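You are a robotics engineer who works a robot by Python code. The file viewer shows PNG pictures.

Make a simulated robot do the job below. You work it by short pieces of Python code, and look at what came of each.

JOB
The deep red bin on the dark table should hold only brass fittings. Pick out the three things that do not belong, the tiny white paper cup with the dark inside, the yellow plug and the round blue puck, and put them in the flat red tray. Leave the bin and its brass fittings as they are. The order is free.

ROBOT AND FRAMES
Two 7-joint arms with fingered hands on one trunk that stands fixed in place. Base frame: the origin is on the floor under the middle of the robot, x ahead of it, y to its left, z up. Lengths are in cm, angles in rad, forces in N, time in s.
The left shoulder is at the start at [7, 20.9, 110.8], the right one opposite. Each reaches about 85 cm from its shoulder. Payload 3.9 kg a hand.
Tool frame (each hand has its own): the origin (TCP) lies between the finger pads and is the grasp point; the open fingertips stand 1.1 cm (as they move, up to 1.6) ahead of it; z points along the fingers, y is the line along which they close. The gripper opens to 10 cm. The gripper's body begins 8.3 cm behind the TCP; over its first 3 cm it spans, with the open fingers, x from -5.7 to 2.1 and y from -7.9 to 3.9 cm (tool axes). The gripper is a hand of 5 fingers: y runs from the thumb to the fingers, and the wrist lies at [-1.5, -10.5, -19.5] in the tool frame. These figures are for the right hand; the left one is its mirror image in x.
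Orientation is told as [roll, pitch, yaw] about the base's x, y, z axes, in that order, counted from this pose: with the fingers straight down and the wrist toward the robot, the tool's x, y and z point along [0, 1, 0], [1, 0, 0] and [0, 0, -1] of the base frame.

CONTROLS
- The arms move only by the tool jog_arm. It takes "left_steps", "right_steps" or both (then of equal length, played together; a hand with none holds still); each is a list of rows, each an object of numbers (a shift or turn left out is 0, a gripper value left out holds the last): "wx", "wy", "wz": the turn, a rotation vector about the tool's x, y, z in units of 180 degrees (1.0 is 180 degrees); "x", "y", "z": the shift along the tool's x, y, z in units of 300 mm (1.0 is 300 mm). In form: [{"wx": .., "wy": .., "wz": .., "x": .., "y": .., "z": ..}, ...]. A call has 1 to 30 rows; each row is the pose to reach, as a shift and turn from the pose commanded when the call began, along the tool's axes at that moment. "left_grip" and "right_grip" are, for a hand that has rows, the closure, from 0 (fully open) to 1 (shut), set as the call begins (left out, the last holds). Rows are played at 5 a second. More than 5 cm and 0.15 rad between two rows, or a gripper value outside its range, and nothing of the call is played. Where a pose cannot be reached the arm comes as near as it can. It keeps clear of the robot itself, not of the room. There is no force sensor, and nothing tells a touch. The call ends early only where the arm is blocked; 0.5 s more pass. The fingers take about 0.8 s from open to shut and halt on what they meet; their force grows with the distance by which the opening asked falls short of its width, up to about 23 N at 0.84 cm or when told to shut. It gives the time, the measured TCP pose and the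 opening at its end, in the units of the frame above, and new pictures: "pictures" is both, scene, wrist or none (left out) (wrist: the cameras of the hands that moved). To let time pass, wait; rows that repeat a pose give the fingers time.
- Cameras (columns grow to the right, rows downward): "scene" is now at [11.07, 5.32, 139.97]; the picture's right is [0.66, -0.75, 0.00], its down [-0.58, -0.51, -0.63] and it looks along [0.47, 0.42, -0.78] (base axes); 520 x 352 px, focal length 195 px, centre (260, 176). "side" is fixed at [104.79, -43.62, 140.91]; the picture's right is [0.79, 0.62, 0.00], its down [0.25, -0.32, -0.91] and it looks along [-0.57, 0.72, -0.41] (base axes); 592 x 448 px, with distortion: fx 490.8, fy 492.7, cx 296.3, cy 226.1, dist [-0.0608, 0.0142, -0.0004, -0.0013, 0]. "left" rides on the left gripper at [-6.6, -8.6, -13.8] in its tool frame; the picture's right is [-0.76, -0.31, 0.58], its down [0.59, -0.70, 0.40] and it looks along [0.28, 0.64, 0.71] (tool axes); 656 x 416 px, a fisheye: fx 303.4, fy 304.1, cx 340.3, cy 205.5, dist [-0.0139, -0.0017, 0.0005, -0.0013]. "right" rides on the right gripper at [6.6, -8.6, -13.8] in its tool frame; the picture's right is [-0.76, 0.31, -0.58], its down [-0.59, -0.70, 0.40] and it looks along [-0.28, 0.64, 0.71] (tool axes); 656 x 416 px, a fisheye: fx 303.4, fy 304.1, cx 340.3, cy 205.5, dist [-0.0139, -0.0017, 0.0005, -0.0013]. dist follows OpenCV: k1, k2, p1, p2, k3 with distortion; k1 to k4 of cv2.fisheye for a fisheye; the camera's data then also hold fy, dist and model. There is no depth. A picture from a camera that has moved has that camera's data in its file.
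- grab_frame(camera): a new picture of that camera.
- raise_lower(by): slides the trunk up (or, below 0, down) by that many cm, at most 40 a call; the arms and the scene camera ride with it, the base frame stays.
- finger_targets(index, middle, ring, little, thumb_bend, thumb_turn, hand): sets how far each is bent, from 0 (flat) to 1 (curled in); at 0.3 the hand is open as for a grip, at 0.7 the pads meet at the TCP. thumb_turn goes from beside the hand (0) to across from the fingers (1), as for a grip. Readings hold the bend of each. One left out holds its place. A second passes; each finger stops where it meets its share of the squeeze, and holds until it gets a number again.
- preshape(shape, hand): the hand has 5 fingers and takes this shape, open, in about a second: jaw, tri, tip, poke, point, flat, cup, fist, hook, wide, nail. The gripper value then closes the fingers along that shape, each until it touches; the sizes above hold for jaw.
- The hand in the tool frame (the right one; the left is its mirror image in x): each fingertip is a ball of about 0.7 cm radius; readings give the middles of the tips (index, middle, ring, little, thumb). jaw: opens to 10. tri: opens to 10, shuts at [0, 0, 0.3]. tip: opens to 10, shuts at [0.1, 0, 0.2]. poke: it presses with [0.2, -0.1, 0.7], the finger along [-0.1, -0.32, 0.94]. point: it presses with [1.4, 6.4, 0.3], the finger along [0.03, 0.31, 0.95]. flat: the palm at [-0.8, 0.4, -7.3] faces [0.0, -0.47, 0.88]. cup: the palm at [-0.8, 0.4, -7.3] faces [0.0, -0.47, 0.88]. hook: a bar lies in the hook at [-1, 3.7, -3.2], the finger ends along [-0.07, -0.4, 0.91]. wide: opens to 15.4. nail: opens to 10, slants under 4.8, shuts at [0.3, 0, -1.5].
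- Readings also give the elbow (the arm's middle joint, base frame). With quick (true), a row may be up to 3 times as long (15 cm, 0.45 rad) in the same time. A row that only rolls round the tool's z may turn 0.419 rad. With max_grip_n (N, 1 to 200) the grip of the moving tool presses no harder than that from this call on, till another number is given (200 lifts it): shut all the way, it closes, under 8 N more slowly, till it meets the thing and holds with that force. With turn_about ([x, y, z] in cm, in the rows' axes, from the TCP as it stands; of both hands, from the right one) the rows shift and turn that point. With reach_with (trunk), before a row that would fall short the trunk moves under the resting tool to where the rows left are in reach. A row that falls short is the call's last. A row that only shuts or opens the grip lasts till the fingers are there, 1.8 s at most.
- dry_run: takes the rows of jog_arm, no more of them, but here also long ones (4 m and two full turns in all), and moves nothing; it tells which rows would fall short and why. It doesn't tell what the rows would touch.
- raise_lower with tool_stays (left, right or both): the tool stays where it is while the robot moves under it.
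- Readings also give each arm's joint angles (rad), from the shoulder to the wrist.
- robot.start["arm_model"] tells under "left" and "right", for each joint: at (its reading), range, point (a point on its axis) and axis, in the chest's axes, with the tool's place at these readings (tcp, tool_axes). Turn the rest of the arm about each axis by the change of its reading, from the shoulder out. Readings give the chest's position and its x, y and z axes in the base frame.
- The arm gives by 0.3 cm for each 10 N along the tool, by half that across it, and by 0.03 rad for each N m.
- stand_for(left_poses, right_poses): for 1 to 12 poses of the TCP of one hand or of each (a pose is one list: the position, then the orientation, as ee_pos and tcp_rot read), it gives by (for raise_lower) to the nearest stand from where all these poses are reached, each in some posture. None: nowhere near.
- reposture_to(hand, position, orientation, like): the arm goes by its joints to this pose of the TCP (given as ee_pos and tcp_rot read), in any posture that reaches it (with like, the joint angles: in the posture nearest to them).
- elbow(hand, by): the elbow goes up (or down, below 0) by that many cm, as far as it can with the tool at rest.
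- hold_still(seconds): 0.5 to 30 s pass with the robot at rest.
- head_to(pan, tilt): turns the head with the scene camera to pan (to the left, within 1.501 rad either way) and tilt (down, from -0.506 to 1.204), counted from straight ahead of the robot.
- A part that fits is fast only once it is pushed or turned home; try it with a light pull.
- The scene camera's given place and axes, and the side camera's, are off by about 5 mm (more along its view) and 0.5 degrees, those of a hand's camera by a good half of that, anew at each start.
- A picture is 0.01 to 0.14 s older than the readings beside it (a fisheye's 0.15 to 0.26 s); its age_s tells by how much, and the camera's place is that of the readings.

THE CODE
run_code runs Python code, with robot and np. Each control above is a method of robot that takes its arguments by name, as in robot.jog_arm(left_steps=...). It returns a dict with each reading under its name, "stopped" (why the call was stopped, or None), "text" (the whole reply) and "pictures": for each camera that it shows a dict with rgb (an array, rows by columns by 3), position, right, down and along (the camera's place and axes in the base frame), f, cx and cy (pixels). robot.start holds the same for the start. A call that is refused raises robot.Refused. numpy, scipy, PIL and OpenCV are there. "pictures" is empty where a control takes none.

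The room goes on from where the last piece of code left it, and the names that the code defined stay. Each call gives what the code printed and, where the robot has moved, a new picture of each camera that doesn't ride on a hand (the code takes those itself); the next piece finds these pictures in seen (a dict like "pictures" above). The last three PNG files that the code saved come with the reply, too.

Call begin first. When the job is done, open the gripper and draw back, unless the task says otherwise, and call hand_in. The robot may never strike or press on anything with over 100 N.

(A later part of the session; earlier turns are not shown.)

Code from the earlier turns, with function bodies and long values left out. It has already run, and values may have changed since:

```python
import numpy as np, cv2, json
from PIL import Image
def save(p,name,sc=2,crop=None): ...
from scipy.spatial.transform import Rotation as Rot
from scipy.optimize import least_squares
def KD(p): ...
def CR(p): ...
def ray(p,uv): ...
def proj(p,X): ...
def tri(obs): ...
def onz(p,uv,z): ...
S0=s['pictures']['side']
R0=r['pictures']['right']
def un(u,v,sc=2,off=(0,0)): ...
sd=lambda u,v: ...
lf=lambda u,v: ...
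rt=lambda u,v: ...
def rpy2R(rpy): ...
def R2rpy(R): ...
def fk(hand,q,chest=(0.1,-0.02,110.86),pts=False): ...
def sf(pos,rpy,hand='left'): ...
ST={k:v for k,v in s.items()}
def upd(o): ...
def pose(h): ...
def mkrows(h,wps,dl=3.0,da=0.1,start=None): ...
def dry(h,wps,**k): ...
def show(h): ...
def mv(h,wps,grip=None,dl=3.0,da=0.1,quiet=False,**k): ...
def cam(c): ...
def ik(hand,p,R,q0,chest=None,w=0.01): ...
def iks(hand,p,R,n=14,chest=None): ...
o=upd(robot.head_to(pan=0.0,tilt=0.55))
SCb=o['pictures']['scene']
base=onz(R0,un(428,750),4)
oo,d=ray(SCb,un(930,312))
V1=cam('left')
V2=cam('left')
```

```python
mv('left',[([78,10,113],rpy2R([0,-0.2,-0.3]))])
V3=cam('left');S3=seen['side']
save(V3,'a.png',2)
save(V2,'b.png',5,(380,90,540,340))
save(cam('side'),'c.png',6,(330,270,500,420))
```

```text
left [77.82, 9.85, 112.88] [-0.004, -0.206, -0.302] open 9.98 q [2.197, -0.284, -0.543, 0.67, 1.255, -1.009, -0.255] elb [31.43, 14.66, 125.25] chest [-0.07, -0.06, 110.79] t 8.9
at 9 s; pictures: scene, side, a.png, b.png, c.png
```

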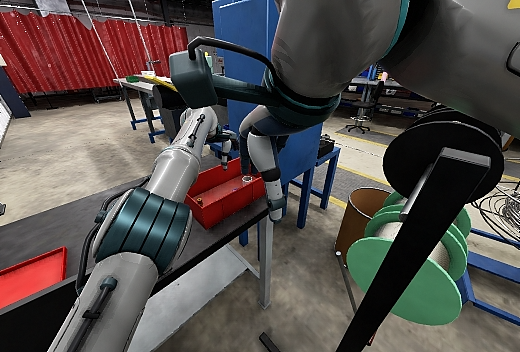

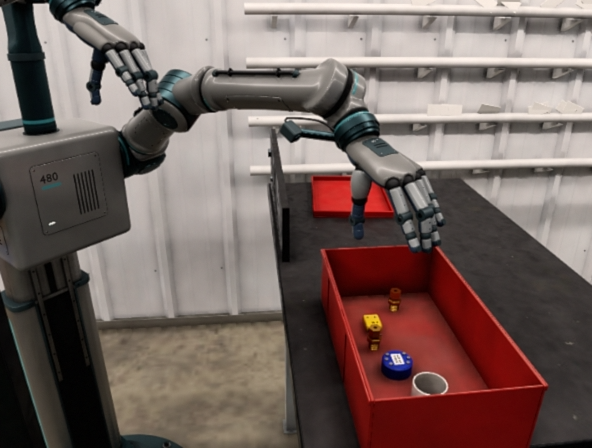

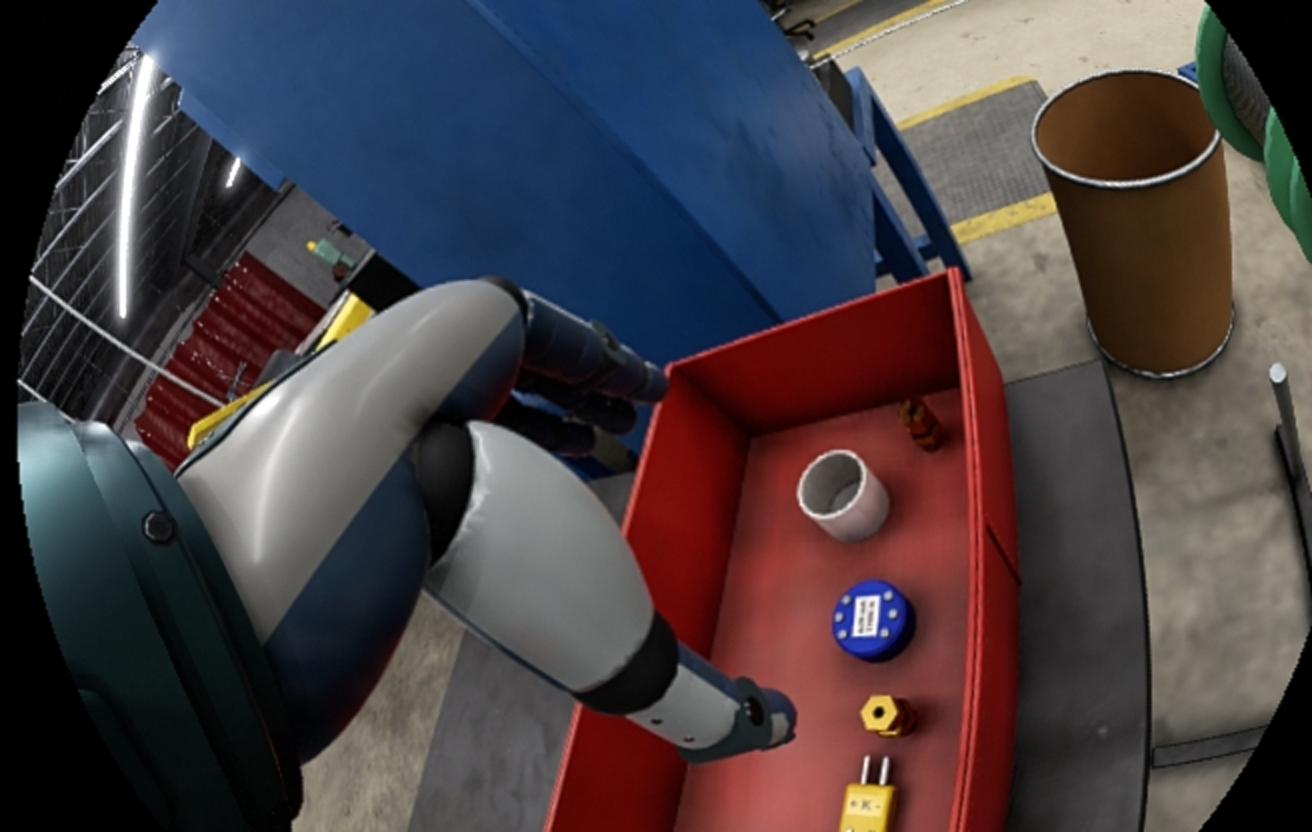

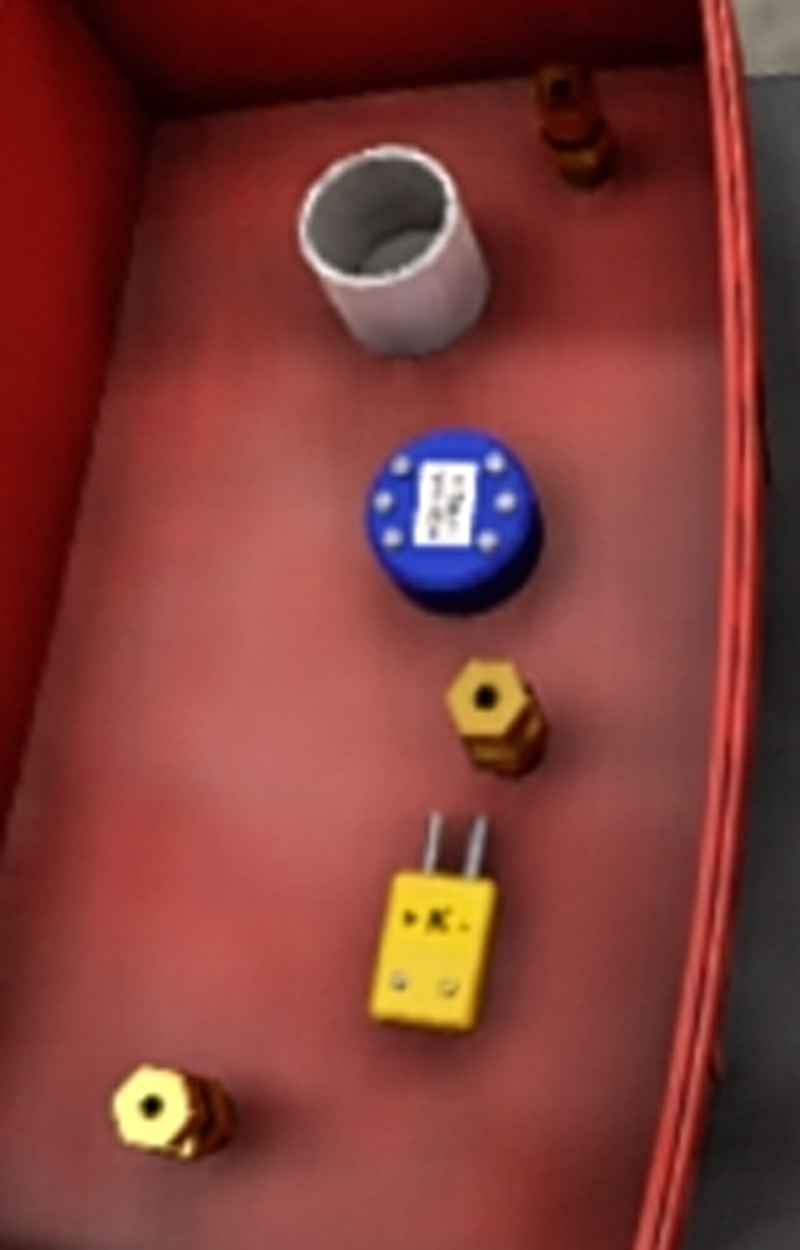

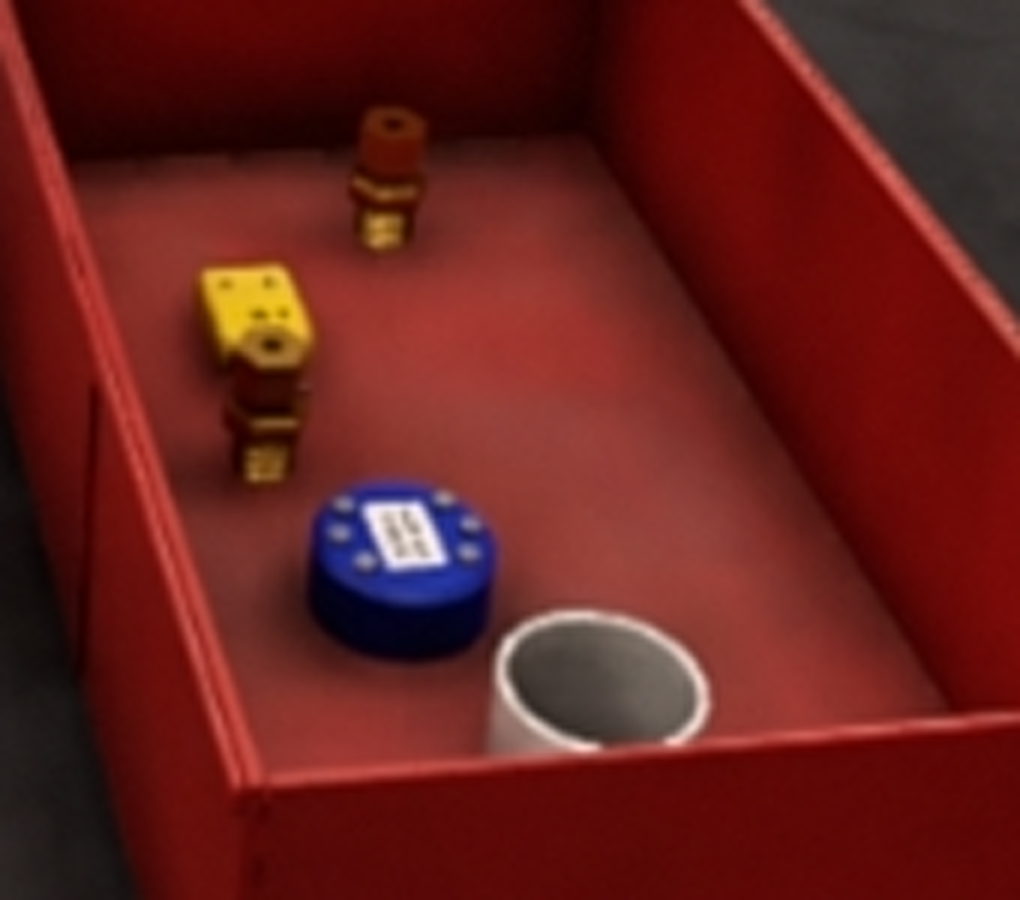

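```python
v1=lambda u,v:(V1,un(u,v)); v2=lambda u,v:(V2,un(u,v)); v2z=lambda u,v:(V2,un(u,v,5,(380,90))); v3=lambda u,v:(V3,un(u,v)); sz=lambda u,v:(S0,un(u,v,6,(330,270)))
OBS=dict(cup=[v2z(378,214),sz(602,682),v3(831,484),v1(965,202),lf(1124,88)],
puck=[v2z(446,503),sz(405,535),v3(866,616),v1(984,286),lf(1128,150)],
f2=[v2z(486,696),sz(270,344),v3(878,713),v1(995,335),lf(1133,180)],
f1=[v2z(152,1105),sz(394,123),v1(896,450),lf(1047,238)],
f3=[v2z(560,88),v3(911,406),v1(1021,168)],
K=[v2z(438,920),sz(260,315),v3(865,805),v1(981,402)],
s1=[v2z(399,981),sz(269,282)],s2=[v2z(447,988),sz(225,284)],
A=[sd(245,358),v2(1000,770),v1(1040,523)],B=[sd(587,343),lf(937,213),v1(747,470)],C=[sd(922,767),v1(855,108),v2(762,150),v3(668,368)],D=[sd(392,815),v1(1066,92),v2(1040,103),v3(958,268)],
Cf=[v2z(155,120),v3(750,437),v1(892,175)])
for n,o_ in OBS.items(): print(n,*tri(o_))
def adj(p,c):
    q=dict(p);Rm=CR(p);q['position']=p['position']+Rm@c[:3];Rn=Rm@Rot.from_rotvec(c[3:]).as_matrix()
    q['right'],q['down'],q['along']=Rn.T;return q
names=list(OBS)
def res(x):
    cl,cs=x[:6],x[6:12];r=[cl[:3]/0.3,cl[3:]/0.005,cs[:3]/0.5,cs[3:]/0.009]
    for i,n in enumerate(names):
        X=x[12+3*i:15+3*i]
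        for p,uv in OBS[n]:
            r.append((proj(adj(p,cs if p is S0 else cl),X)[0]-uv)/0.6)
    return np.concatenate(r)
x0=np.r_[np.zeros(12),np.concatenate([tri(OBS[n])[0] for n in names])]
ba=least_squares(res,x0);CL,CS=ba.x[:6],ba.x[6:12]
print(CL.round(4),CS.round(4),np.sqrt(np.mean(ba.fun**2)))
PT={n:ba.x[12+3*i:15+3*i] for i,n in enumerate(names)}
for n in names: print(n,PT[n].round(2))
V2a=adj(V2,CL)
for uv in [(394,873),(497,880),(474,1025),(370,1015),(436,815),(482,818)]: print(onz(V2a,un(*uv,5,(380,90)),PT['K'][2]))
print('cup rim');
for uv in [(300,228),(458,200),(390,146),(362,284)]: print(onz(V2a,un(*uv,5,(380,90)),PT['cup'][2]))
print('puck rim')
for uv in [(365,510),(532,500),(455,428),(440,588)]: print(onz(V2a,un(*uv,5,(380,90)),PT['puck'][2]))
```

```text
cup [88.06  5.2  97.5 ] [[-0.2, -1.6], [-0.1, -0.7], [1.4, -0.4], [-0.1, 0.1], [-0.6, 0.7]]
puck [81.39  9.28 95.47] [[0.0, -1.3], [-0.2, -0.4], [1.5, 0.1], [-0.6, 0.0], [-0.4, 0.3]]
f2 [76.08 11.91 97.17] [[-0.1, -1.0], [0.0, -0.5], [1.5, -0.1], [-0.3, 0.2], [-0.4, 0.2]]
f1 [73.48 23.27 97.15] [[0.0, -0.8], [-0.4, -0.2], [-0.2, -0.2], [-0.1, 0.4]]
f3 [87.03 -1.02 97.62] [[-0.4, -2.5], [1.1, 2.0], [-0.3, 0.4]]
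K [73.59 15.9  94.75] [[-0.1, -1.0], [-0.3, -0.3], [1.6, -0.1], [-1.1, 0.5]]
s1 [72.97 17.52 94.62] [[-0.1, -0.0], [-0.1, 0.0]]
s2 [72.08 16.71 94.62] [[0.1, -0.0], [0.0, -0.0]]
A [ 61.25  18.38 103.08] [[-0.6, -0.0], [0.7, -0.3], [-1.2, -0.1]]
B [ 76.03  32.36 103.13] [[-0.4, -0.0], [-0.5, 0.5], [0.1, -1.0]]
C [100.94   6.53 103.15] [[0.5, -0.9], [-0.3, 0.8], [-0.2, -0.5], [1.4, -0.7]]
D [ 86.19  -7.62 102.9 ] [[-1.9, 0.3], [-0.6, -0.3], [-1.5, -1.3], [1.1, 1.5]]
Cf [100.48   6.42  93.72] [[-0.6, -0.8], [0.5, 0.7], [0.1, 0.1]]
[-0.1295 -0.2238 -0.6815 -0.0098 -0.0015 -0.0034] [-0.481  -0.6037  0.5108  0.0029 -0.0014 -0.0106] 0.7485942831258711
cup [87.34  5.49 98.29]
puck [80.71  9.45 96.34]
f2 [75.44 12.   98.05]
f1 [72.8  23.24 98.09]
f3 [87.08 -1.09 97.57]
K [72.92 15.9  95.71]
s1 [72.35 17.43 95.69]
s2 [71.49 16.62 95.69]
A [ 60.78  18.24 103.96]
B [ 75.16  32.35 104.1 ]
C [100.04   6.89 103.89]
D [ 85.6   -7.3  103.68]
Cf [100.13   6.66  94.02]
[74.5  16.08 95.71]
[72.75 14.29 95.71]
[70.41 16.62 95.71]
[72.13 18.41 95.71]
[74.94 14.49 95.71]
[74.15 13.7  95.71]
cup rim
[88.67  7.23 98.29]
[85.83  3.82 98.29]
[88.69  3.8  98.29]
[85.92  7.26 98.29]
puck rim
[82.08 11.08 96.34]
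[79.15  7.88 96.34]
[82.1   7.97 96.34]
[79.06 11.01 96.34]
at 9 s; pictures: none, as the robot has not moved
```

```python
SH={}
def grip(g,h='left',**k):
    o=upd(robot.jog_arm(**{h+'_steps':[{}],h+'_grip':g},**k)); return o
def fing(h='left'): print(ST[h+'_shape'],ST[h+'_opening'],ST[h+'_bend'],ST[h+'_fingertips'])
tiles=[];CAL=[]
for sh in ['tip','tri','nail']:
    upd(robot.preshape(shape=sh,hand='left'));fing()
    row=[]
    for g in [0.35,0.6,0.8]:
        grip(g);fing()
        a=cam('left');b=cam('side');SH[(sh,g)]=(a,b,dict(ST))
        if g==0.6:
            row=[cv2.resize(a['rgb'][100:400,200:500],None,fx=1.6,fy=1.6,interpolation=cv2.INTER_CUBIC),cv2.resize(b['rgb'][120:280,320:480],None,fx=3,fy=3,interpolation=cv2.INTER_CUBIC)]
    tiles.append(np.vstack(row))
Image.fromarray(np.hstack(tiles)).save('a.png');show('left')
```

```text
tip 9.98 [0.3, 0.87, 0.92, 0.9, 0.29, 0.98] [[-0.08, 5.5, 0.01], [0.86, -0.95, -2.59], [2.37, -1.54, -3.82], [3.52, -1.2, -3.99], [-0.03, -5.82, 0.34]]
tip 5.79 [0.45, 0.91, 0.93, 0.96, 0.44, 1.0] [[0.04, 3.89, 0.25], [0.96, -1.22, -3.32], [2.32, -1.71, -4.09], [3.35, -1.57, -4.83], [0.02, -3.94, 0.27]]
tip 4.09 [0.56, 0.91, 0.94, 0.96, 0.53, 1.0] [[0.0, 2.38, 0.45], [0.91, -1.15, -3.24], [2.35, -1.68, -4.03], [3.35, -1.57, -4.83], [-0.03, -2.76, 0.25]]
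tip 1.29 [0.67, 0.92, 0.95, 0.97, 0.65, 1.0] [[-0.1, 1.04, 0.31], [0.89, -1.13, -3.41], [2.34, -1.66, -4.31], [3.3, -1.59, -5.15], [-0.07, -1.05, 0.13]]
tri 9.78 [0.31, 0.32, 0.94, 0.96, 0.31, 0.99] [[-0.79, 5.45, -0.09], [0.83, 5.34, 0.44], [2.29, -1.73, -4.08], [3.26, -1.6, -4.89], [0.04, -5.57, 0.31]]
tri 6.32 [0.45, 0.46, 0.94, 0.96, 0.44, 0.99] [[-0.87, 3.78, 0.36], [0.87, 3.84, 0.35], [2.29, -1.73, -4.08], [3.26, -1.6, -4.89], [0.01, -3.83, 0.37]]
tri 3.89 [0.55, 0.54, 0.94, 0.96, 0.56, 1.0] [[-0.93, 2.62, 0.41], [0.92, 2.74, 0.36], [2.29, -1.73, -4.08], [3.26, -1.6, -4.89], [-0.02, -2.68, 0.23]]
tri 2.07 [0.64, 0.63, 0.94, 0.96, 0.62, 1.0] [[-0.84, 1.64, 0.21], [0.9, 1.54, 0.35], [2.29, -1.73, -4.08], [3.25, -1.48, -4.88], [-0.01, -1.6, 0.18]]
nail 9.8 [0.31, 0.89, 0.93, 0.96, 0.31, 1.0] [[-0.07, 5.5, 0.03], [0.9, -0.98, -3.05], [2.33, -1.65, -4.22], [3.25, -1.48, -4.88], [-0.01, -5.55, 0.28]]
nail 6.91 [0.61, 0.96, 0.98, 1.0, 0.53, 1.0] [[-0.1, 2.37, -0.1], [0.76, -1.44, -4.01], [2.26, -1.87, -4.84], [3.13, -1.75, -5.69], [-0.14, -2.51, 0.15]]
nail 3.87 [0.66, 0.91, 0.94, 0.96, 0.45, 1.0] [[-0.16, 2.52, -1.4], [1.0, -1.21, -3.28], [2.34, -1.7, -4.04], [3.34, -1.63, -4.88], [-0.22, -2.73, -1.47]]
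nail 2.0 [0.74, 0.91, 0.94, 0.96, 0.48, 1.0] [[-0.26, 1.6, -1.52], [1.0, -1.21, -3.28], [2.34, -1.7, -4.04], [3.34, -1.63, -4.88], [-0.21, -1.74, -1.57]]
left [77.87, 9.83, 112.85] [-0.007, -0.204, -0.302] open 2.0 q [2.199, -0.284, -0.543, 0.67, 1.255, -1.007, -0.255] elb [31.07, 14.47, 125.38] chest [-0.03, -0.1, 110.79] t 24.6
at 25 s; pictures: scene, side, a.png
```

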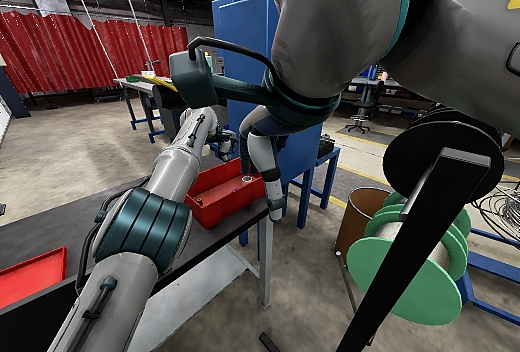

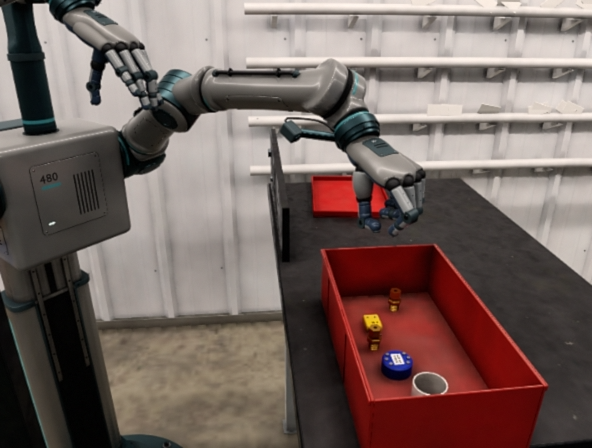

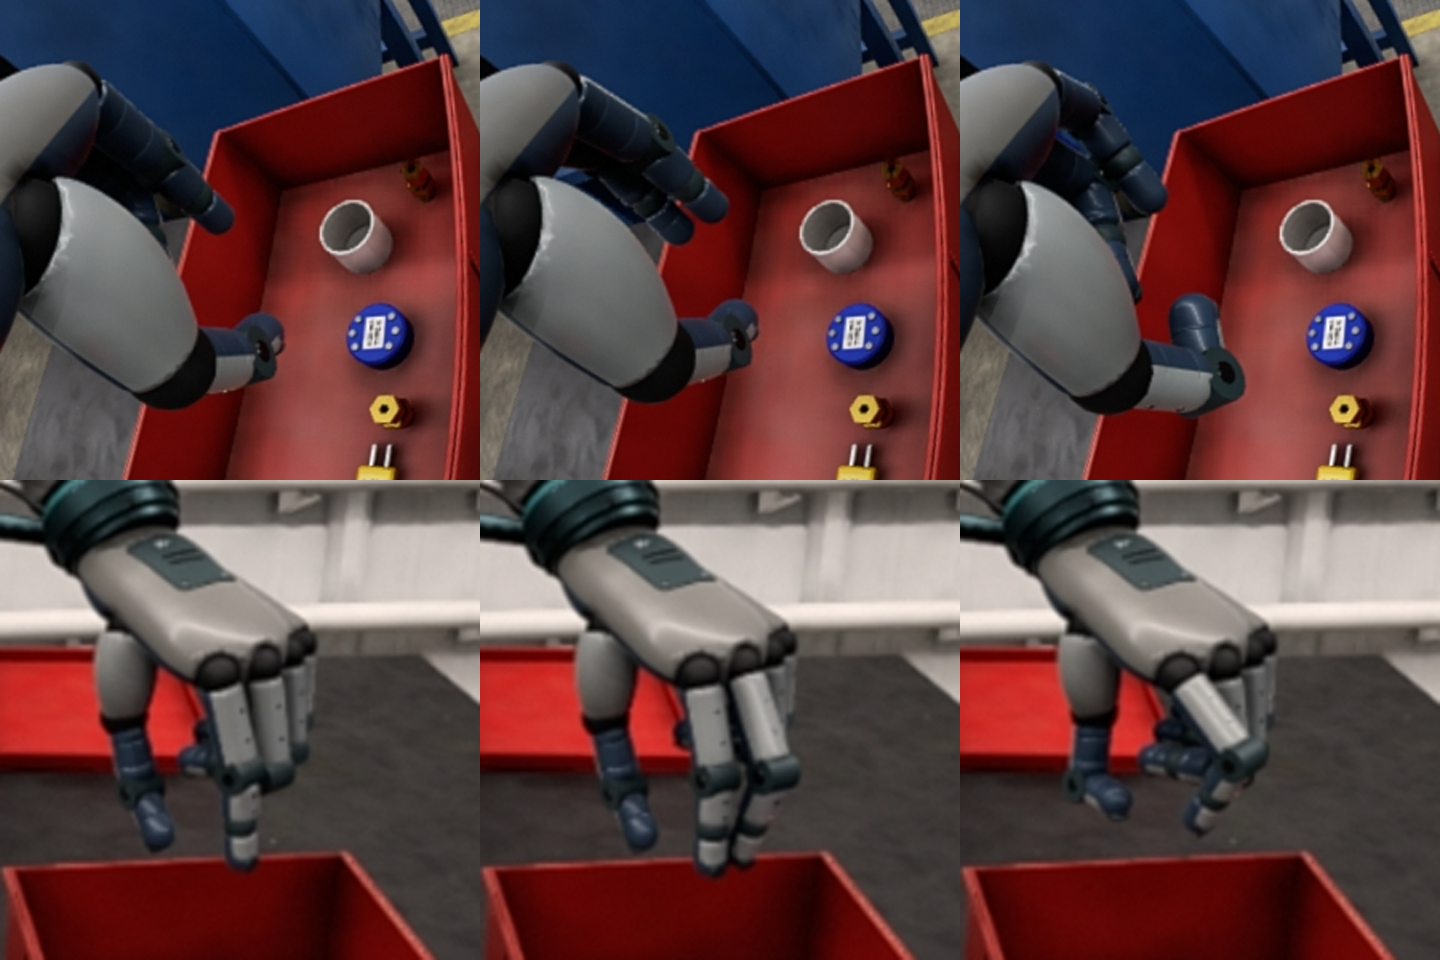

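```python
upd(robot.preshape(shape='tip',hand='left'));grip(0.55)
w=[([73,16.3,112],rpy2R([0,0,0.785]))]
print(dry('left',w+[([73,16.3,94.5],None)]))
mv('left',w);fing()
V4=cam('left');S4=cam('side');ST4=dict(ST)
save(V4,'a.png',2);save(S4,'b.png',5,(260,60,480,290))
```

```text
every row is in reach
left fingertips at the last pose, as now bent (base frame): [[75.3, 18.4, 94.2], [71.8, 16.1, 97.8], [70.4, 16.7, 98.7], [69.8, 17.5, 99.5], [71.0, 14.1, 94.3]]
left [73.04, 16.25, 112.08] [-0.003, -0.004, 0.784] open 5.1 q [2.175, -0.159, 0.101, 0.473, -0.066, -1.58, 1.475] elb [32.21, 15.96, 124.37] chest [0.04, -0.01, 110.83] t 31.6
tip 5.1 [0.5, 0.91, 0.94, 0.96, 0.52, 1.0] [[-0.07, 2.91, 0.34], [0.88, -1.2, -3.22], [2.25, -1.76, -4.13], [3.34, -1.63, -4.88], [-0.04, -3.12, 0.31]]
at 32 s; pictures: scene, side, a.png, b.png
```

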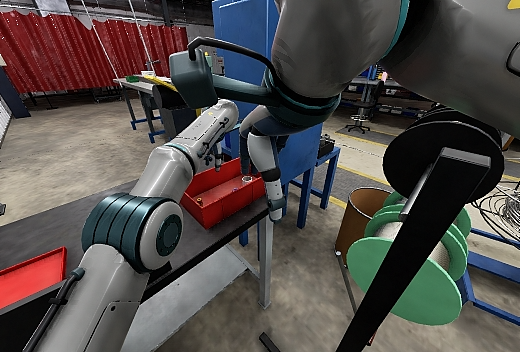

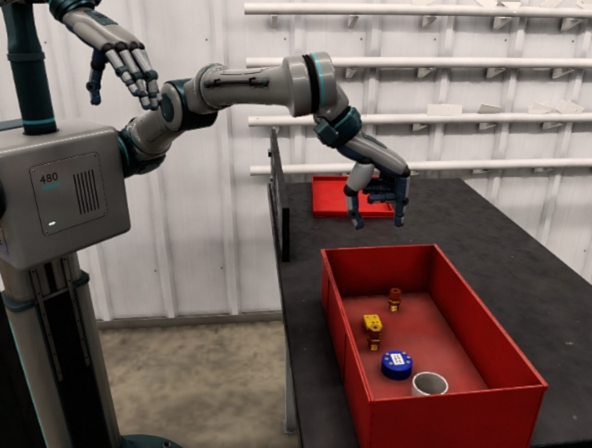

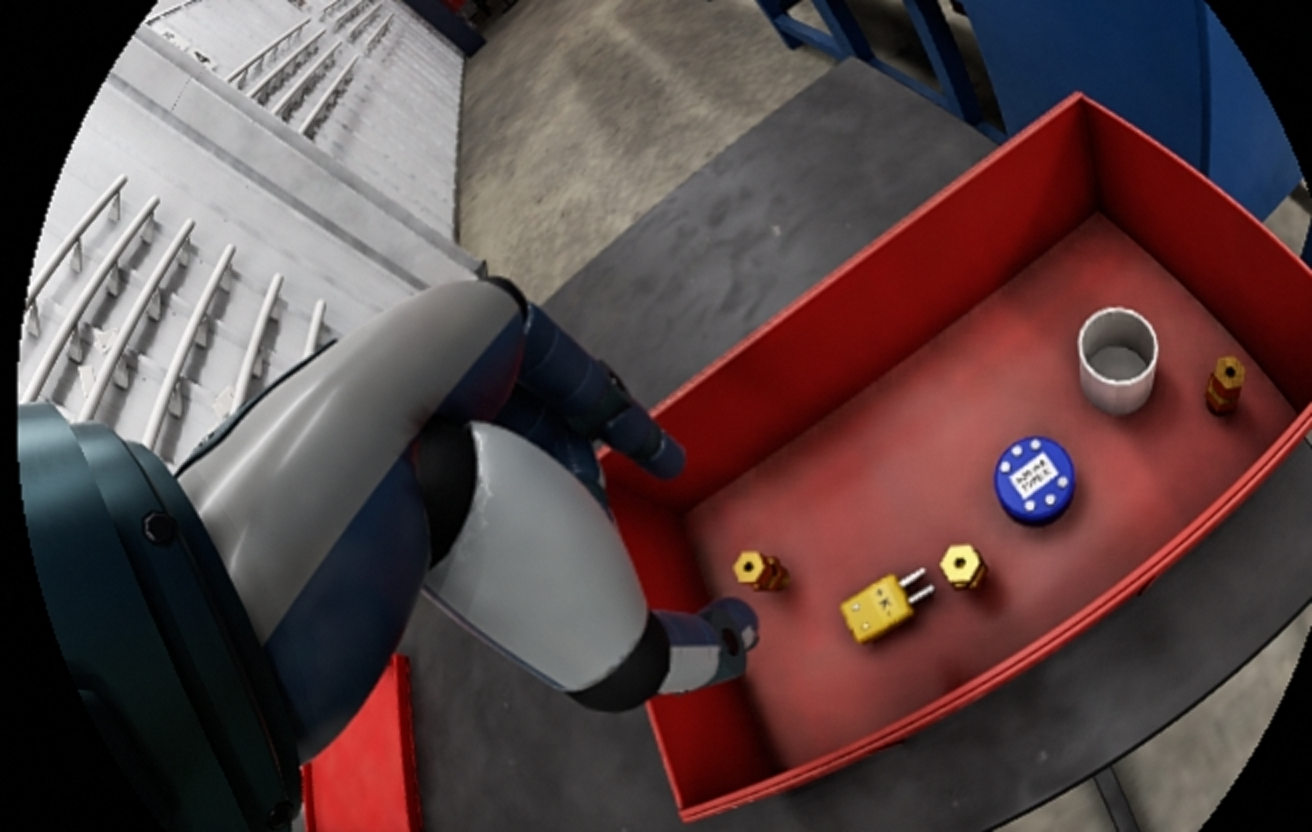

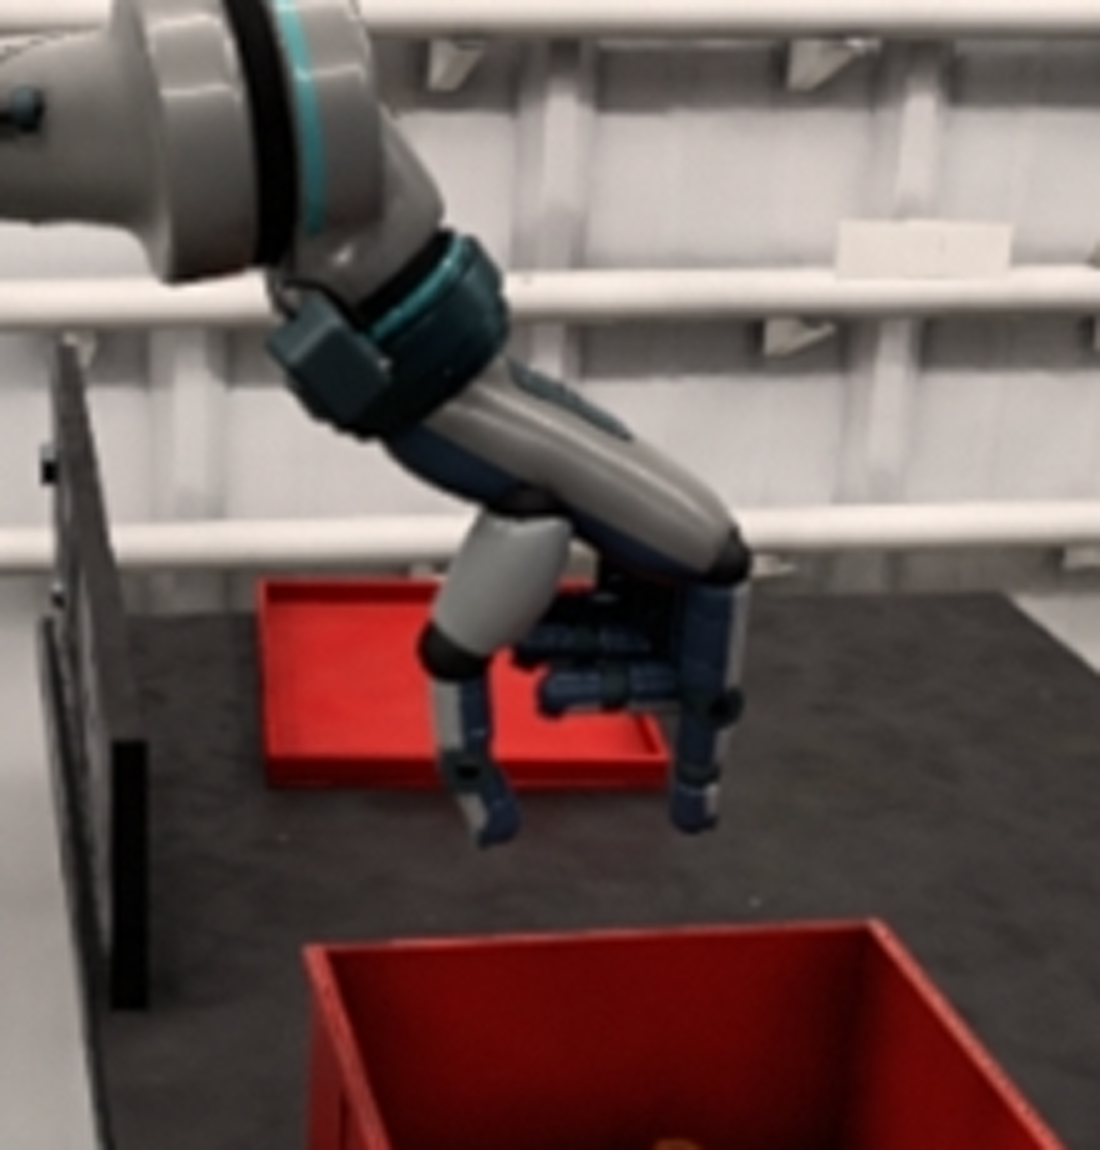

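```python
def tipsW(st,h='left'):
    return np.array(st[h+'_ee_pos'])+np.array(st[h+'_fingertips'])@rpy2R(st[h+'_tcp_rot']).T
v4=lambda u,v:(V4,un(u,v))
for n,uv in dict(cup=(1118,346),puck=(1034,474),f2=(960,563),f1=(748,567),f3=(1230,372),K=(885,604),s1=(856,607),s2=(865,626),C=(1079,95),Cf=(1098,213),A=(683,818)).items(): OBS[n].append(v4(*uv))
OBS['Bf']=[v4(685,515),sz(590,135)]
T4=tipsW(ST4);a6,b6,st6=SH[('tip',0.6)];T6=tipsW(st6)
ANC=[(S0,T4[0],un(695,808,5,(260,60))),(S0,T4[4],un(494,818,5,(260,60))),(V4,T4[0],un(668,457)),(V4,T4[4],un(733,622)),
(S0,T6[0],un(240,368,3,(320,120))),(S0,T6[4],un(155,350,3,(320,120)))]
for p,X,uv in ANC: print((proj(p,X)[0]-uv).round(1))
names=list(OBS)
def res(x):
    cl,cs=x[:6],x[6:12];r=[cl[:3]/0.25,cl[3:]/0.005,cs[:3]/0.5,cs[3:]/0.009]
    for i,n in enumerate(names):
        X=x[12+3*i:15+3*i]
        for p,uv in OBS[n]:
            r.append((proj(adj(p,cs if p is S0 else cl),X)[0]-uv)/(0.8 if len(n)>1 and n not in('Cf','Bf','f3') or n=='K' else 1.5))
    for p,X,uv in ANC: r.append((proj(adj(p,cs if p is S0 else cl),X)[0]-uv)/(0.8 if p is S0 else 2))
    return np.concatenate(r)
x0=np.r_[np.zeros(12),np.concatenate([tri(OBS[n])[0] for n in names])]
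ba=least_squares(res,x0);CL,CS=ba.x[:6],ba.x[6:12]
print(CL.round(4),CS.round(4),np.sqrt(np.mean(ba.fun**2)))
PT={n:ba.x[12+3*i:15+3*i] for i,n in enumerate(names)}
cov=np.linalg.inv(ba.jac.T@ba.jac)
for i,n in enumerate(names): print(n,PT[n].round(2),tri(OBS[n])[0],np.sqrt(np.diag(cov)[12+3*i:15+3*i]).round(2))
for p,X,uv in ANC: print((proj(adj(p,CS if p is S0 else CL),X)[0]-uv).round(1))
```

```text
[-1.5  1.7]
[-0.8  1.5]
[1.7 0.8]
[1.5 1.3]
[-0.1  4.4]
[0.9 2.5]
[ 0.1442 -0.1717  0.1459 -0.0062  0.     -0.0036] [ 0.2843  0.6273  0.1684  0.0038 -0.0044 -0.0043] 0.6367054762739023
cup [88.16  5.22 97.21] [88.02  5.2  97.49] [0.09 0.07 0.15]
puck [81.51  9.24 95.22] [81.39  9.27 95.47] [0.07 0.06 0.15]
f2 [76.16 11.84 96.92] [76.07 11.89 97.16] [0.06 0.06 0.14]
f1 [73.46 23.23 96.97] [73.45 23.28 97.18] [0.07 0.08 0.15]
f3 [87.19 -1.12 97.32] [86.83 -0.96 97.82] [0.46 0.24 0.67]
K [73.59 15.81 94.54] [73.55 15.88 94.75] [0.06 0.07 0.16]
s1 [73.   17.39 94.42] [72.96 17.5  94.61] [0.07 0.09 0.19]
s2 [72.13 16.57 94.42] [72.07 16.68 94.62] [0.07 0.08 0.19]
A [ 61.29  18.24 102.93] [ 61.24  18.39 103.1 ] [0.1  0.1  0.21]
B [ 75.96  32.37 102.94] [ 76.03  32.36 103.13] [0.2  0.18 0.26]
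C [100.95   6.56 102.86] [100.91   6.51 103.11] [0.18 0.13 0.19]
D [ 86.42  -7.7  102.7 ] [ 86.19  -7.62 102.9 ] [0.15 0.15 0.17]
Cf [100.29   6.44  93.56] [100.08   6.44  93.96] [0.83 0.15 0.84]
Bf [75.94 31.73 93.34] [75.97 31.96 93.41] [0.18 0.5  0.52]
[-0.9 -0.2]
[-0.4 -0.6]
[-0.7  1.8]
[-1.4  3.4]
[0.1 2. ]
[1.2 0.2]
at 32 s; pictures: none, as the robot has not moved
```

```python
SA=adj(S0,CS)
def ontool(p,uv,st,ax,val):
    P=np.array(st['left_ee_pos']);R=rpy2R(st['left_tcp_rot']);o,d=ray(p,uv);o=R.T@(o-P);d=R.T@d
    return (o+d*(val-o[ax])/d[ax]).round(1)
for n,(u,v,x) in dict(iMCP=(722,558,-0.9),iPIP=(712,705,-0.5),iDIP=(697,775,-.2),itip=(695,808,0),tb=(525,505,-1),tMCP=(455,650,-0.7),tIP=(465,770,-.3),ttip=(494,818,0),mtip=(558,693,.9),mDIP=(615,688,.9),mPIP=(700,690,.9),ring=(430,335,1),ringlow=(370,435,1),camc=(330,365,-7.5),camlow=(340,425,-7.5),wristlow=(175,280,1.5),wristlow2=(270,265,1.5),palmlow=(430,480,0)).items():
    print(n,ontool(SA,un(u,v,5,(260,60)),ST4,0,x))
# bin frame
e1=(PT['D']-PT['A']+PT['C']-PT['B'])[:2];e1/=np.linalg.norm(e1);e2=np.array([-e1[1],e1[0]]);BO=PT['A'][:2]
def tobin(X): X=np.atleast_2d(X);return np.c_[(X[:,:2]-BO)@e1,(X[:,:2]-BO)@e2,X[:,2]]
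print(e1,e2)
for n in names: print(n,tobin(PT[n]).round(2))
V4a=adj(V4,CL)
save(V4,'a.png',6,(400,130,640,340))
save(SCb,'b.png',6,(150,20,350,160))
```

```text
iMCP [-0.9  2.9 -7.6]
iPIP [-0.5  3.1 -3. ]
iDIP [-0.2  3.  -0.7]
itip [0.  3.1 0.4]
tb [-1.  -2.9 -9.3]
tMCP [-0.7 -4.6 -5.1]
tIP [-0.3 -4.1 -1.3]
ttip [ 0.  -3.1  0.4]
mtip [ 0.9 -1.1 -3.1]
mDIP [ 0.9  0.6 -3.1]
mPIP [ 0.9  3.2 -3. ]
ring [  1.   -5.3 -13.7]
ringlow [  1.   -6.9 -10.9]
camc [ -7.5  -9.5 -14.9]
camlow [ -7.5  -9.3 -13.4]
wristlow [  1.5 -12.3 -15.2]
wristlow2 [  1.5  -9.7 -15.6]
palmlow [ 0.  -5.4 -9.8]
[ 0.6957883  -0.71824692] [0.71824692 0.6957883 ]
cup [[28.05 10.23 97.21]]
puck [[20.53  8.26 95.22]]
f2 [[14.95  6.22 96.92]]
f1 [[ 4.89 12.21 96.97]]
f3 [[31.93  5.13 97.32]]
K [[10.31  7.14 94.54]]
s1 [[ 8.76  7.82 94.42]]
s2 [[ 8.74  6.61 94.42]]
A [[  0.     0.   102.93]]
B [[6.0000e-02 2.0360e+01 1.0294e+02]]
C [[ 35.98  20.36 102.86]]
D [[ 36.12   0.   102.7 ]]
Cf [[35.61 19.8  93.56]]
Bf [[ 0.5  19.9  93.34]]
at 32 s; pictures: a.png, b.png
```

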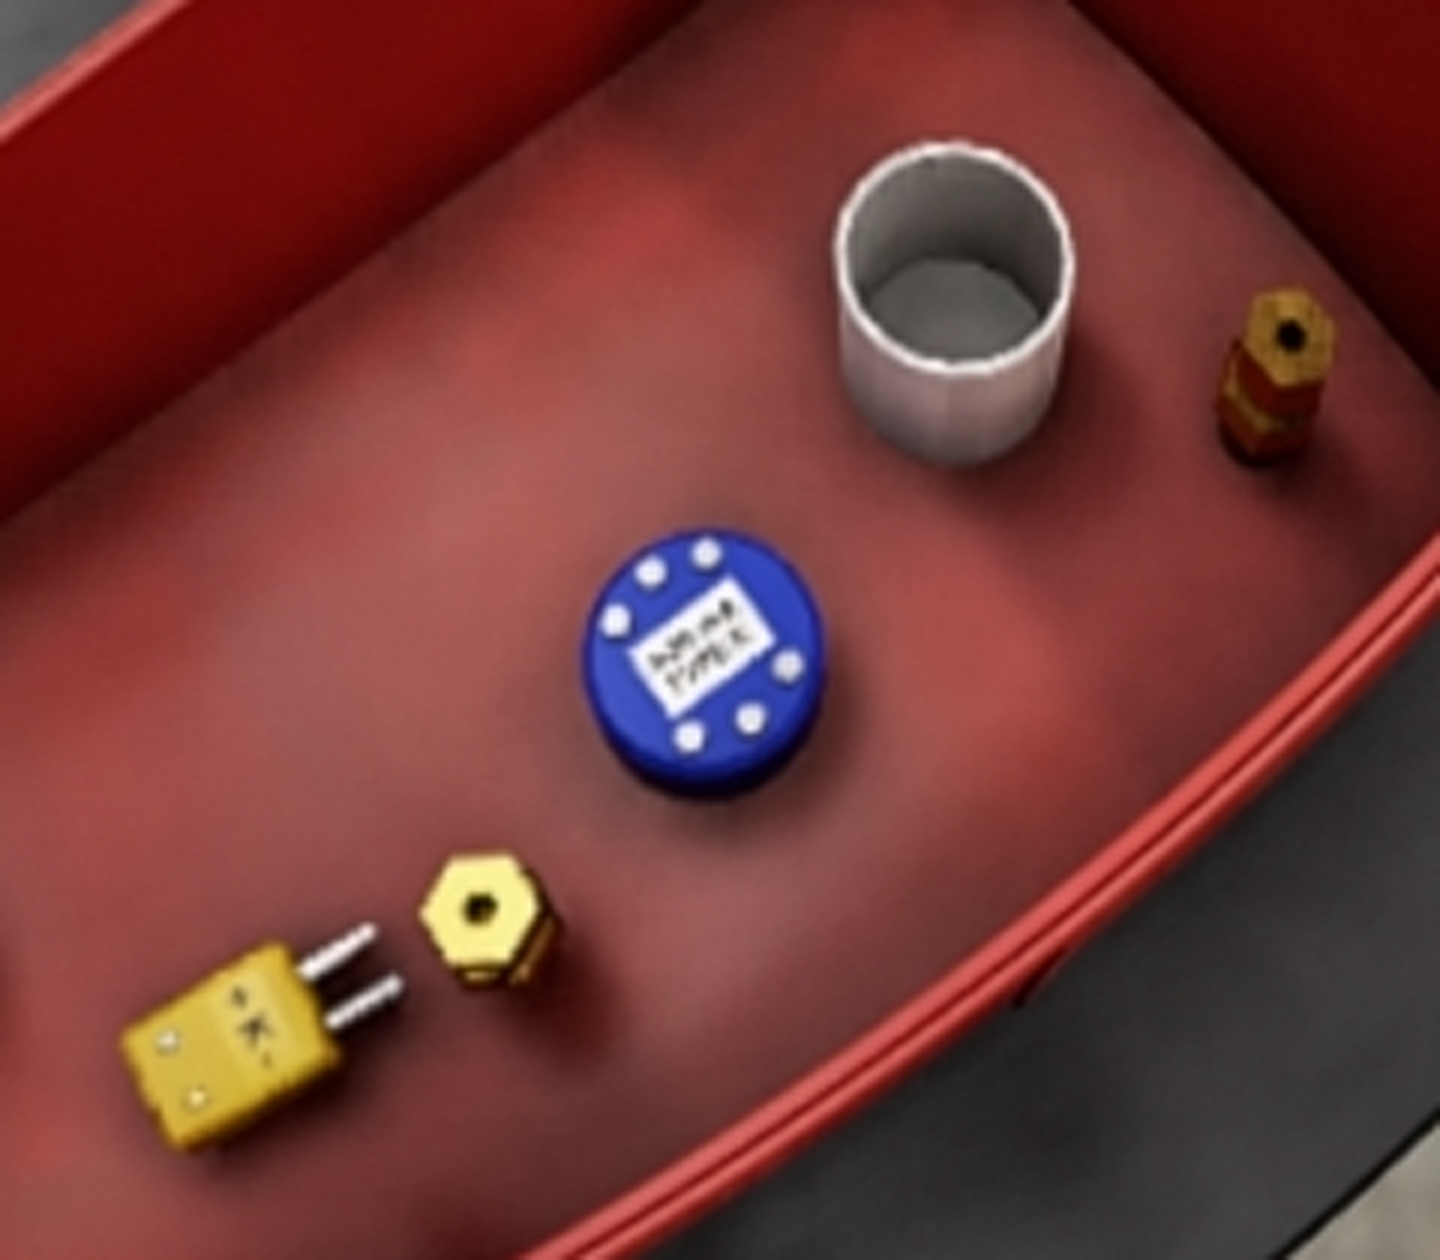

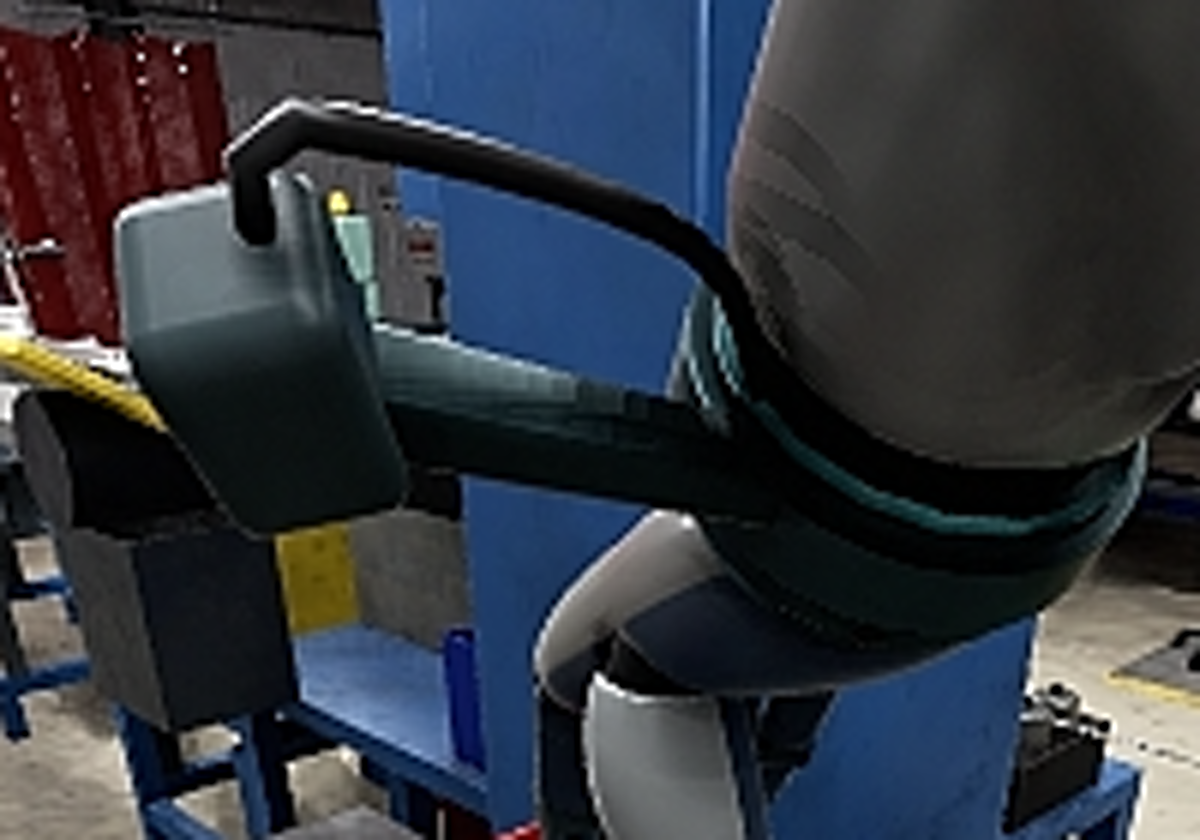

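```python
FZ=93.15;RIMZ=102.9
z4=lambda u,v:un(u,v,6,(400,130))
pc=np.array([onz(V4a,z4(*uv),94.45) for uv in [(122,1040),(278,938),(345,1052),(185,1150)]]);print(pc,pc.mean(0))
ax=(pc[1]-pc[0]+pc[2]-pc[3]);print('axis',ax/2,np.arctan2(ax[1],ax[0])+np.pi/2,np.linalg.norm(pc[2]-pc[1]))
PT['f3']=onz(V4a,z4(1290,334),96.95);print('f3',PT['f3'])
print('cup',[onz(V4a,z4(*uv),97.2) for uv in [(835,258),(1075,262),(953,142),(955,373)]])
print('puck',[onz(V4a,z4(*uv),95.2) for uv in [(584,660),(826,640),(708,528),(700,775)]])
def seg(a,b,ra,rb,n,name):
    t=np.linspace(0,1,n)[:,None];P=np.array(a)*(1-t)+np.array(b)*t;r=ra*(1-t)+rb*t
    return [(p,float(x),name) for p,x in zip(P,r[:,0])]
def handmodel(iy,ty,tri_=False):
    Sg=[]
    def finger(mcp,tip,name):
        mcp=np.array(mcp);tip=np.array(tip);pip=mcp+(tip-mcp)*0.58+np.array([0,0.3,0])
        return seg(mcp,pip,1.1,0.95,5,name)+seg(pip,tip,0.9,0.7,6,name)[:-1]+[(tip,0.7,name+'tip')]
    Sg+=finger((-0.9,2.9,-7.6),(-0.87 if tri_ else 0,iy,0.33),'index')
    d=ty+3.1
    m=(-0.7,-4.6+0.45*d,-5.1);ip=(-0.3,-4.1+0.8*d,-1.3)
    Sg+=seg((-1,-2.9,-9.3),m,1.5,1.3,5,'thumb')+seg(m,ip,1.0,0.95,5,'thumb')+seg(ip,(0,ty,0.3),0.9,0.7,4,'thumb')[:-1]+[(np.array((0,ty,0.3)),0.7,'thumbtip')]
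    cur=[((1.1,2.9,-7.8),(0.9,3.2,-3.1),(0.9,-1.2,-3.2),'mid'),((3,2.6,-8.1),(2.7,2.7,-3.6),(2.3,-1.7,-4.1),'ring'),((4.8,2.1,-8.5),(4.3,2.1,-4.3),(3.3,-1.6,-4.9),'little')]
    if tri_: Sg+=finger((1.1,2.9,-7.8),(0.87,iy,0.35),'mid');cur=cur[1:]
    for a,b,c,n in cur: Sg+=seg(a,b,1.1,0.95,5,n)+seg(b,c,0.9,0.75,6,n)
    for x in [-0.8,1.0,2.8,4.3]: Sg+=seg((x,2.5,-8),(0.5+x*0.7,-4,-11.3),1.4,1.8,6,'palm')
    Sg+=seg((1.5,-6.2,-13.8),(1.5,-10.5,-19.5),3.6,3.8,5,'wrist')
    Sg+=seg((-7,-9.3,-14.6),(0,-7,-13.8),1.0,1.0,6,'bracket')+[(np.array((-7,-9.3,-14.6)),2.3,'camera')]
    return np.array([x[0] for x in Sg]),np.array([x[1] for x in Sg]),[x[2] for x in Sg]
def dcyl(P,c,r,top):
    a=np.hypot(P[:,0]-c[0],P[:,1]-c[1])-r;b=P[:,2]-top
    return np.where((a<0)&(b<0),np.maximum(a,b),np.hypot(np.maximum(a,0),np.maximum(b,0)))
def dbox(Q,lo,hi):
    d=np.maximum(np.array(lo)-Q,Q-np.array(hi));return np.where(d.max(1)<0,d.max(1),np.linalg.norm(np.maximum(d,0),axis=1))
def clear(P,R,hm,objs=('f1','f2','f3'),sh=None,full=False):
    X=hm[0]@R.T+P;r=hm[1];nm=list(hm[2])
    W=P+R@np.array([1.5,-10.5,-19.5]);sh=np.array([7.1,20.85,ST['chest position'][2]]) if sh is None else sh
    u=(sh-W)/np.linalg.norm(sh-W)
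    X=np.vstack([X,[W+u*t for t in(0,2,4,7,10,14)]]);r=np.r_[r,4.7,4.7,4.7,3.8,3.8,3.8];nm+=['forearm']*6
    Q=tobin(X);out={}
    for n,lo,hi in [('near',(0,-0.3,90),(36.1,0.6,RIMZ)),('far',(0,19.9,90),(36.1,20.5,RIMZ)),('left',(-0.1,0,90),(0.5,20.4,RIMZ)),('right',(35.6,0,90),(36.2,20.4,RIMZ))]:
        out[n]=dbox(Q,lo,hi)-r
    for n in objs:
        out[n]=dcyl(X,PT[n],{'cup':2.25,'puck':2.2}.get(n,1.0),PT[n][2])-r
    fl=X[:,2]-r-FZ;out['floor']=fl
    if full: return out,nm,np.linalg.norm(W-sh)
    return {k:(round(float(v.min()),2),nm[int(v.argmin())]) for k,v in out.items()},round(float(np.linalg.norm(W-sh)),1)
PLUG=np.array([73.2,16.25,94.3])
print(clear(PLUG,rpy2R([0,0,0.79]),handmodel(2.7,-2.9),('f1','f2','f3','puck')))
def overlay(p,P,R,hm,sc=4,crop=None,name='o.png'):
    a=p['rgb'];crop=crop or (0,0,a.shape[1],a.shape[0]);a=cv2.resize(a[crop[1]:crop[3],crop[0]:crop[2]],None,fx=sc,fy=sc,interpolation=cv2.INTER_CUBIC).copy()
    X=hm[0]@R.T+P;uv=proj(p,X);dd=np.linalg.norm(X-p['position'],axis=1)
    for (u,v),r,d in zip(uv,hm[1],dd): cv2.circle(a,(int((u-crop[0]+.5)*sc),int((v-crop[1]+.5)*sc)),int(r/d*p['f']*sc),(0,255,0),1)
    Image.fromarray(a).save(name)
overlay(adj(S4,CS),*pose('left'),handmodel(2.9,-3.1),5,(260,40,480,260),'a.png')
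overlay(adj(b6,CS),np.array(st6['left_ee_pos']),rpy2R(st6['left_tcp_rot']),handmodel(2.4,-2.76),5,(260,50,480,270),'b.png')
```

```text
[[72.83 18.28 94.45]
 [75.31 15.91 94.45]
 [73.6  14.08 94.45]
 [71.21 16.44 94.45]] [73.2375 16.1775 94.45  ]
axis [ 2.435 -2.365  0.   ] 0.7999804630326288 2.5045957757690216
f3 [87.36 -1.18 96.95]
cup [array([87.97,  7.42, 97.2 ]), array([88.21,  2.96, 97.2 ]), array([90.43,  5.26, 97.2 ]), array([85.98,  5.12, 97.2 ])]
puck [array([80.97, 11.32, 95.2 ]), array([81.86,  7.02, 95.2 ]), array([83.62,  9.46, 95.2 ]), array([79.27,  8.85, 95.2 ])]
({'near': (0.77, 'thumb'), 'far': (8.6, 'mid'), 'left': (3.28, 'little'), 'right': (17.43, 'camera'), 'f1': (1.41, 'ring'), 'f2': (3.72, 'thumb'), 'f3': (17.51, 'camera'), 'puck': (7.79, 'index'), 'floor': (0.12, 'indextip')}, 58.8)
at 32 s; pictures: a.png, b.png
```

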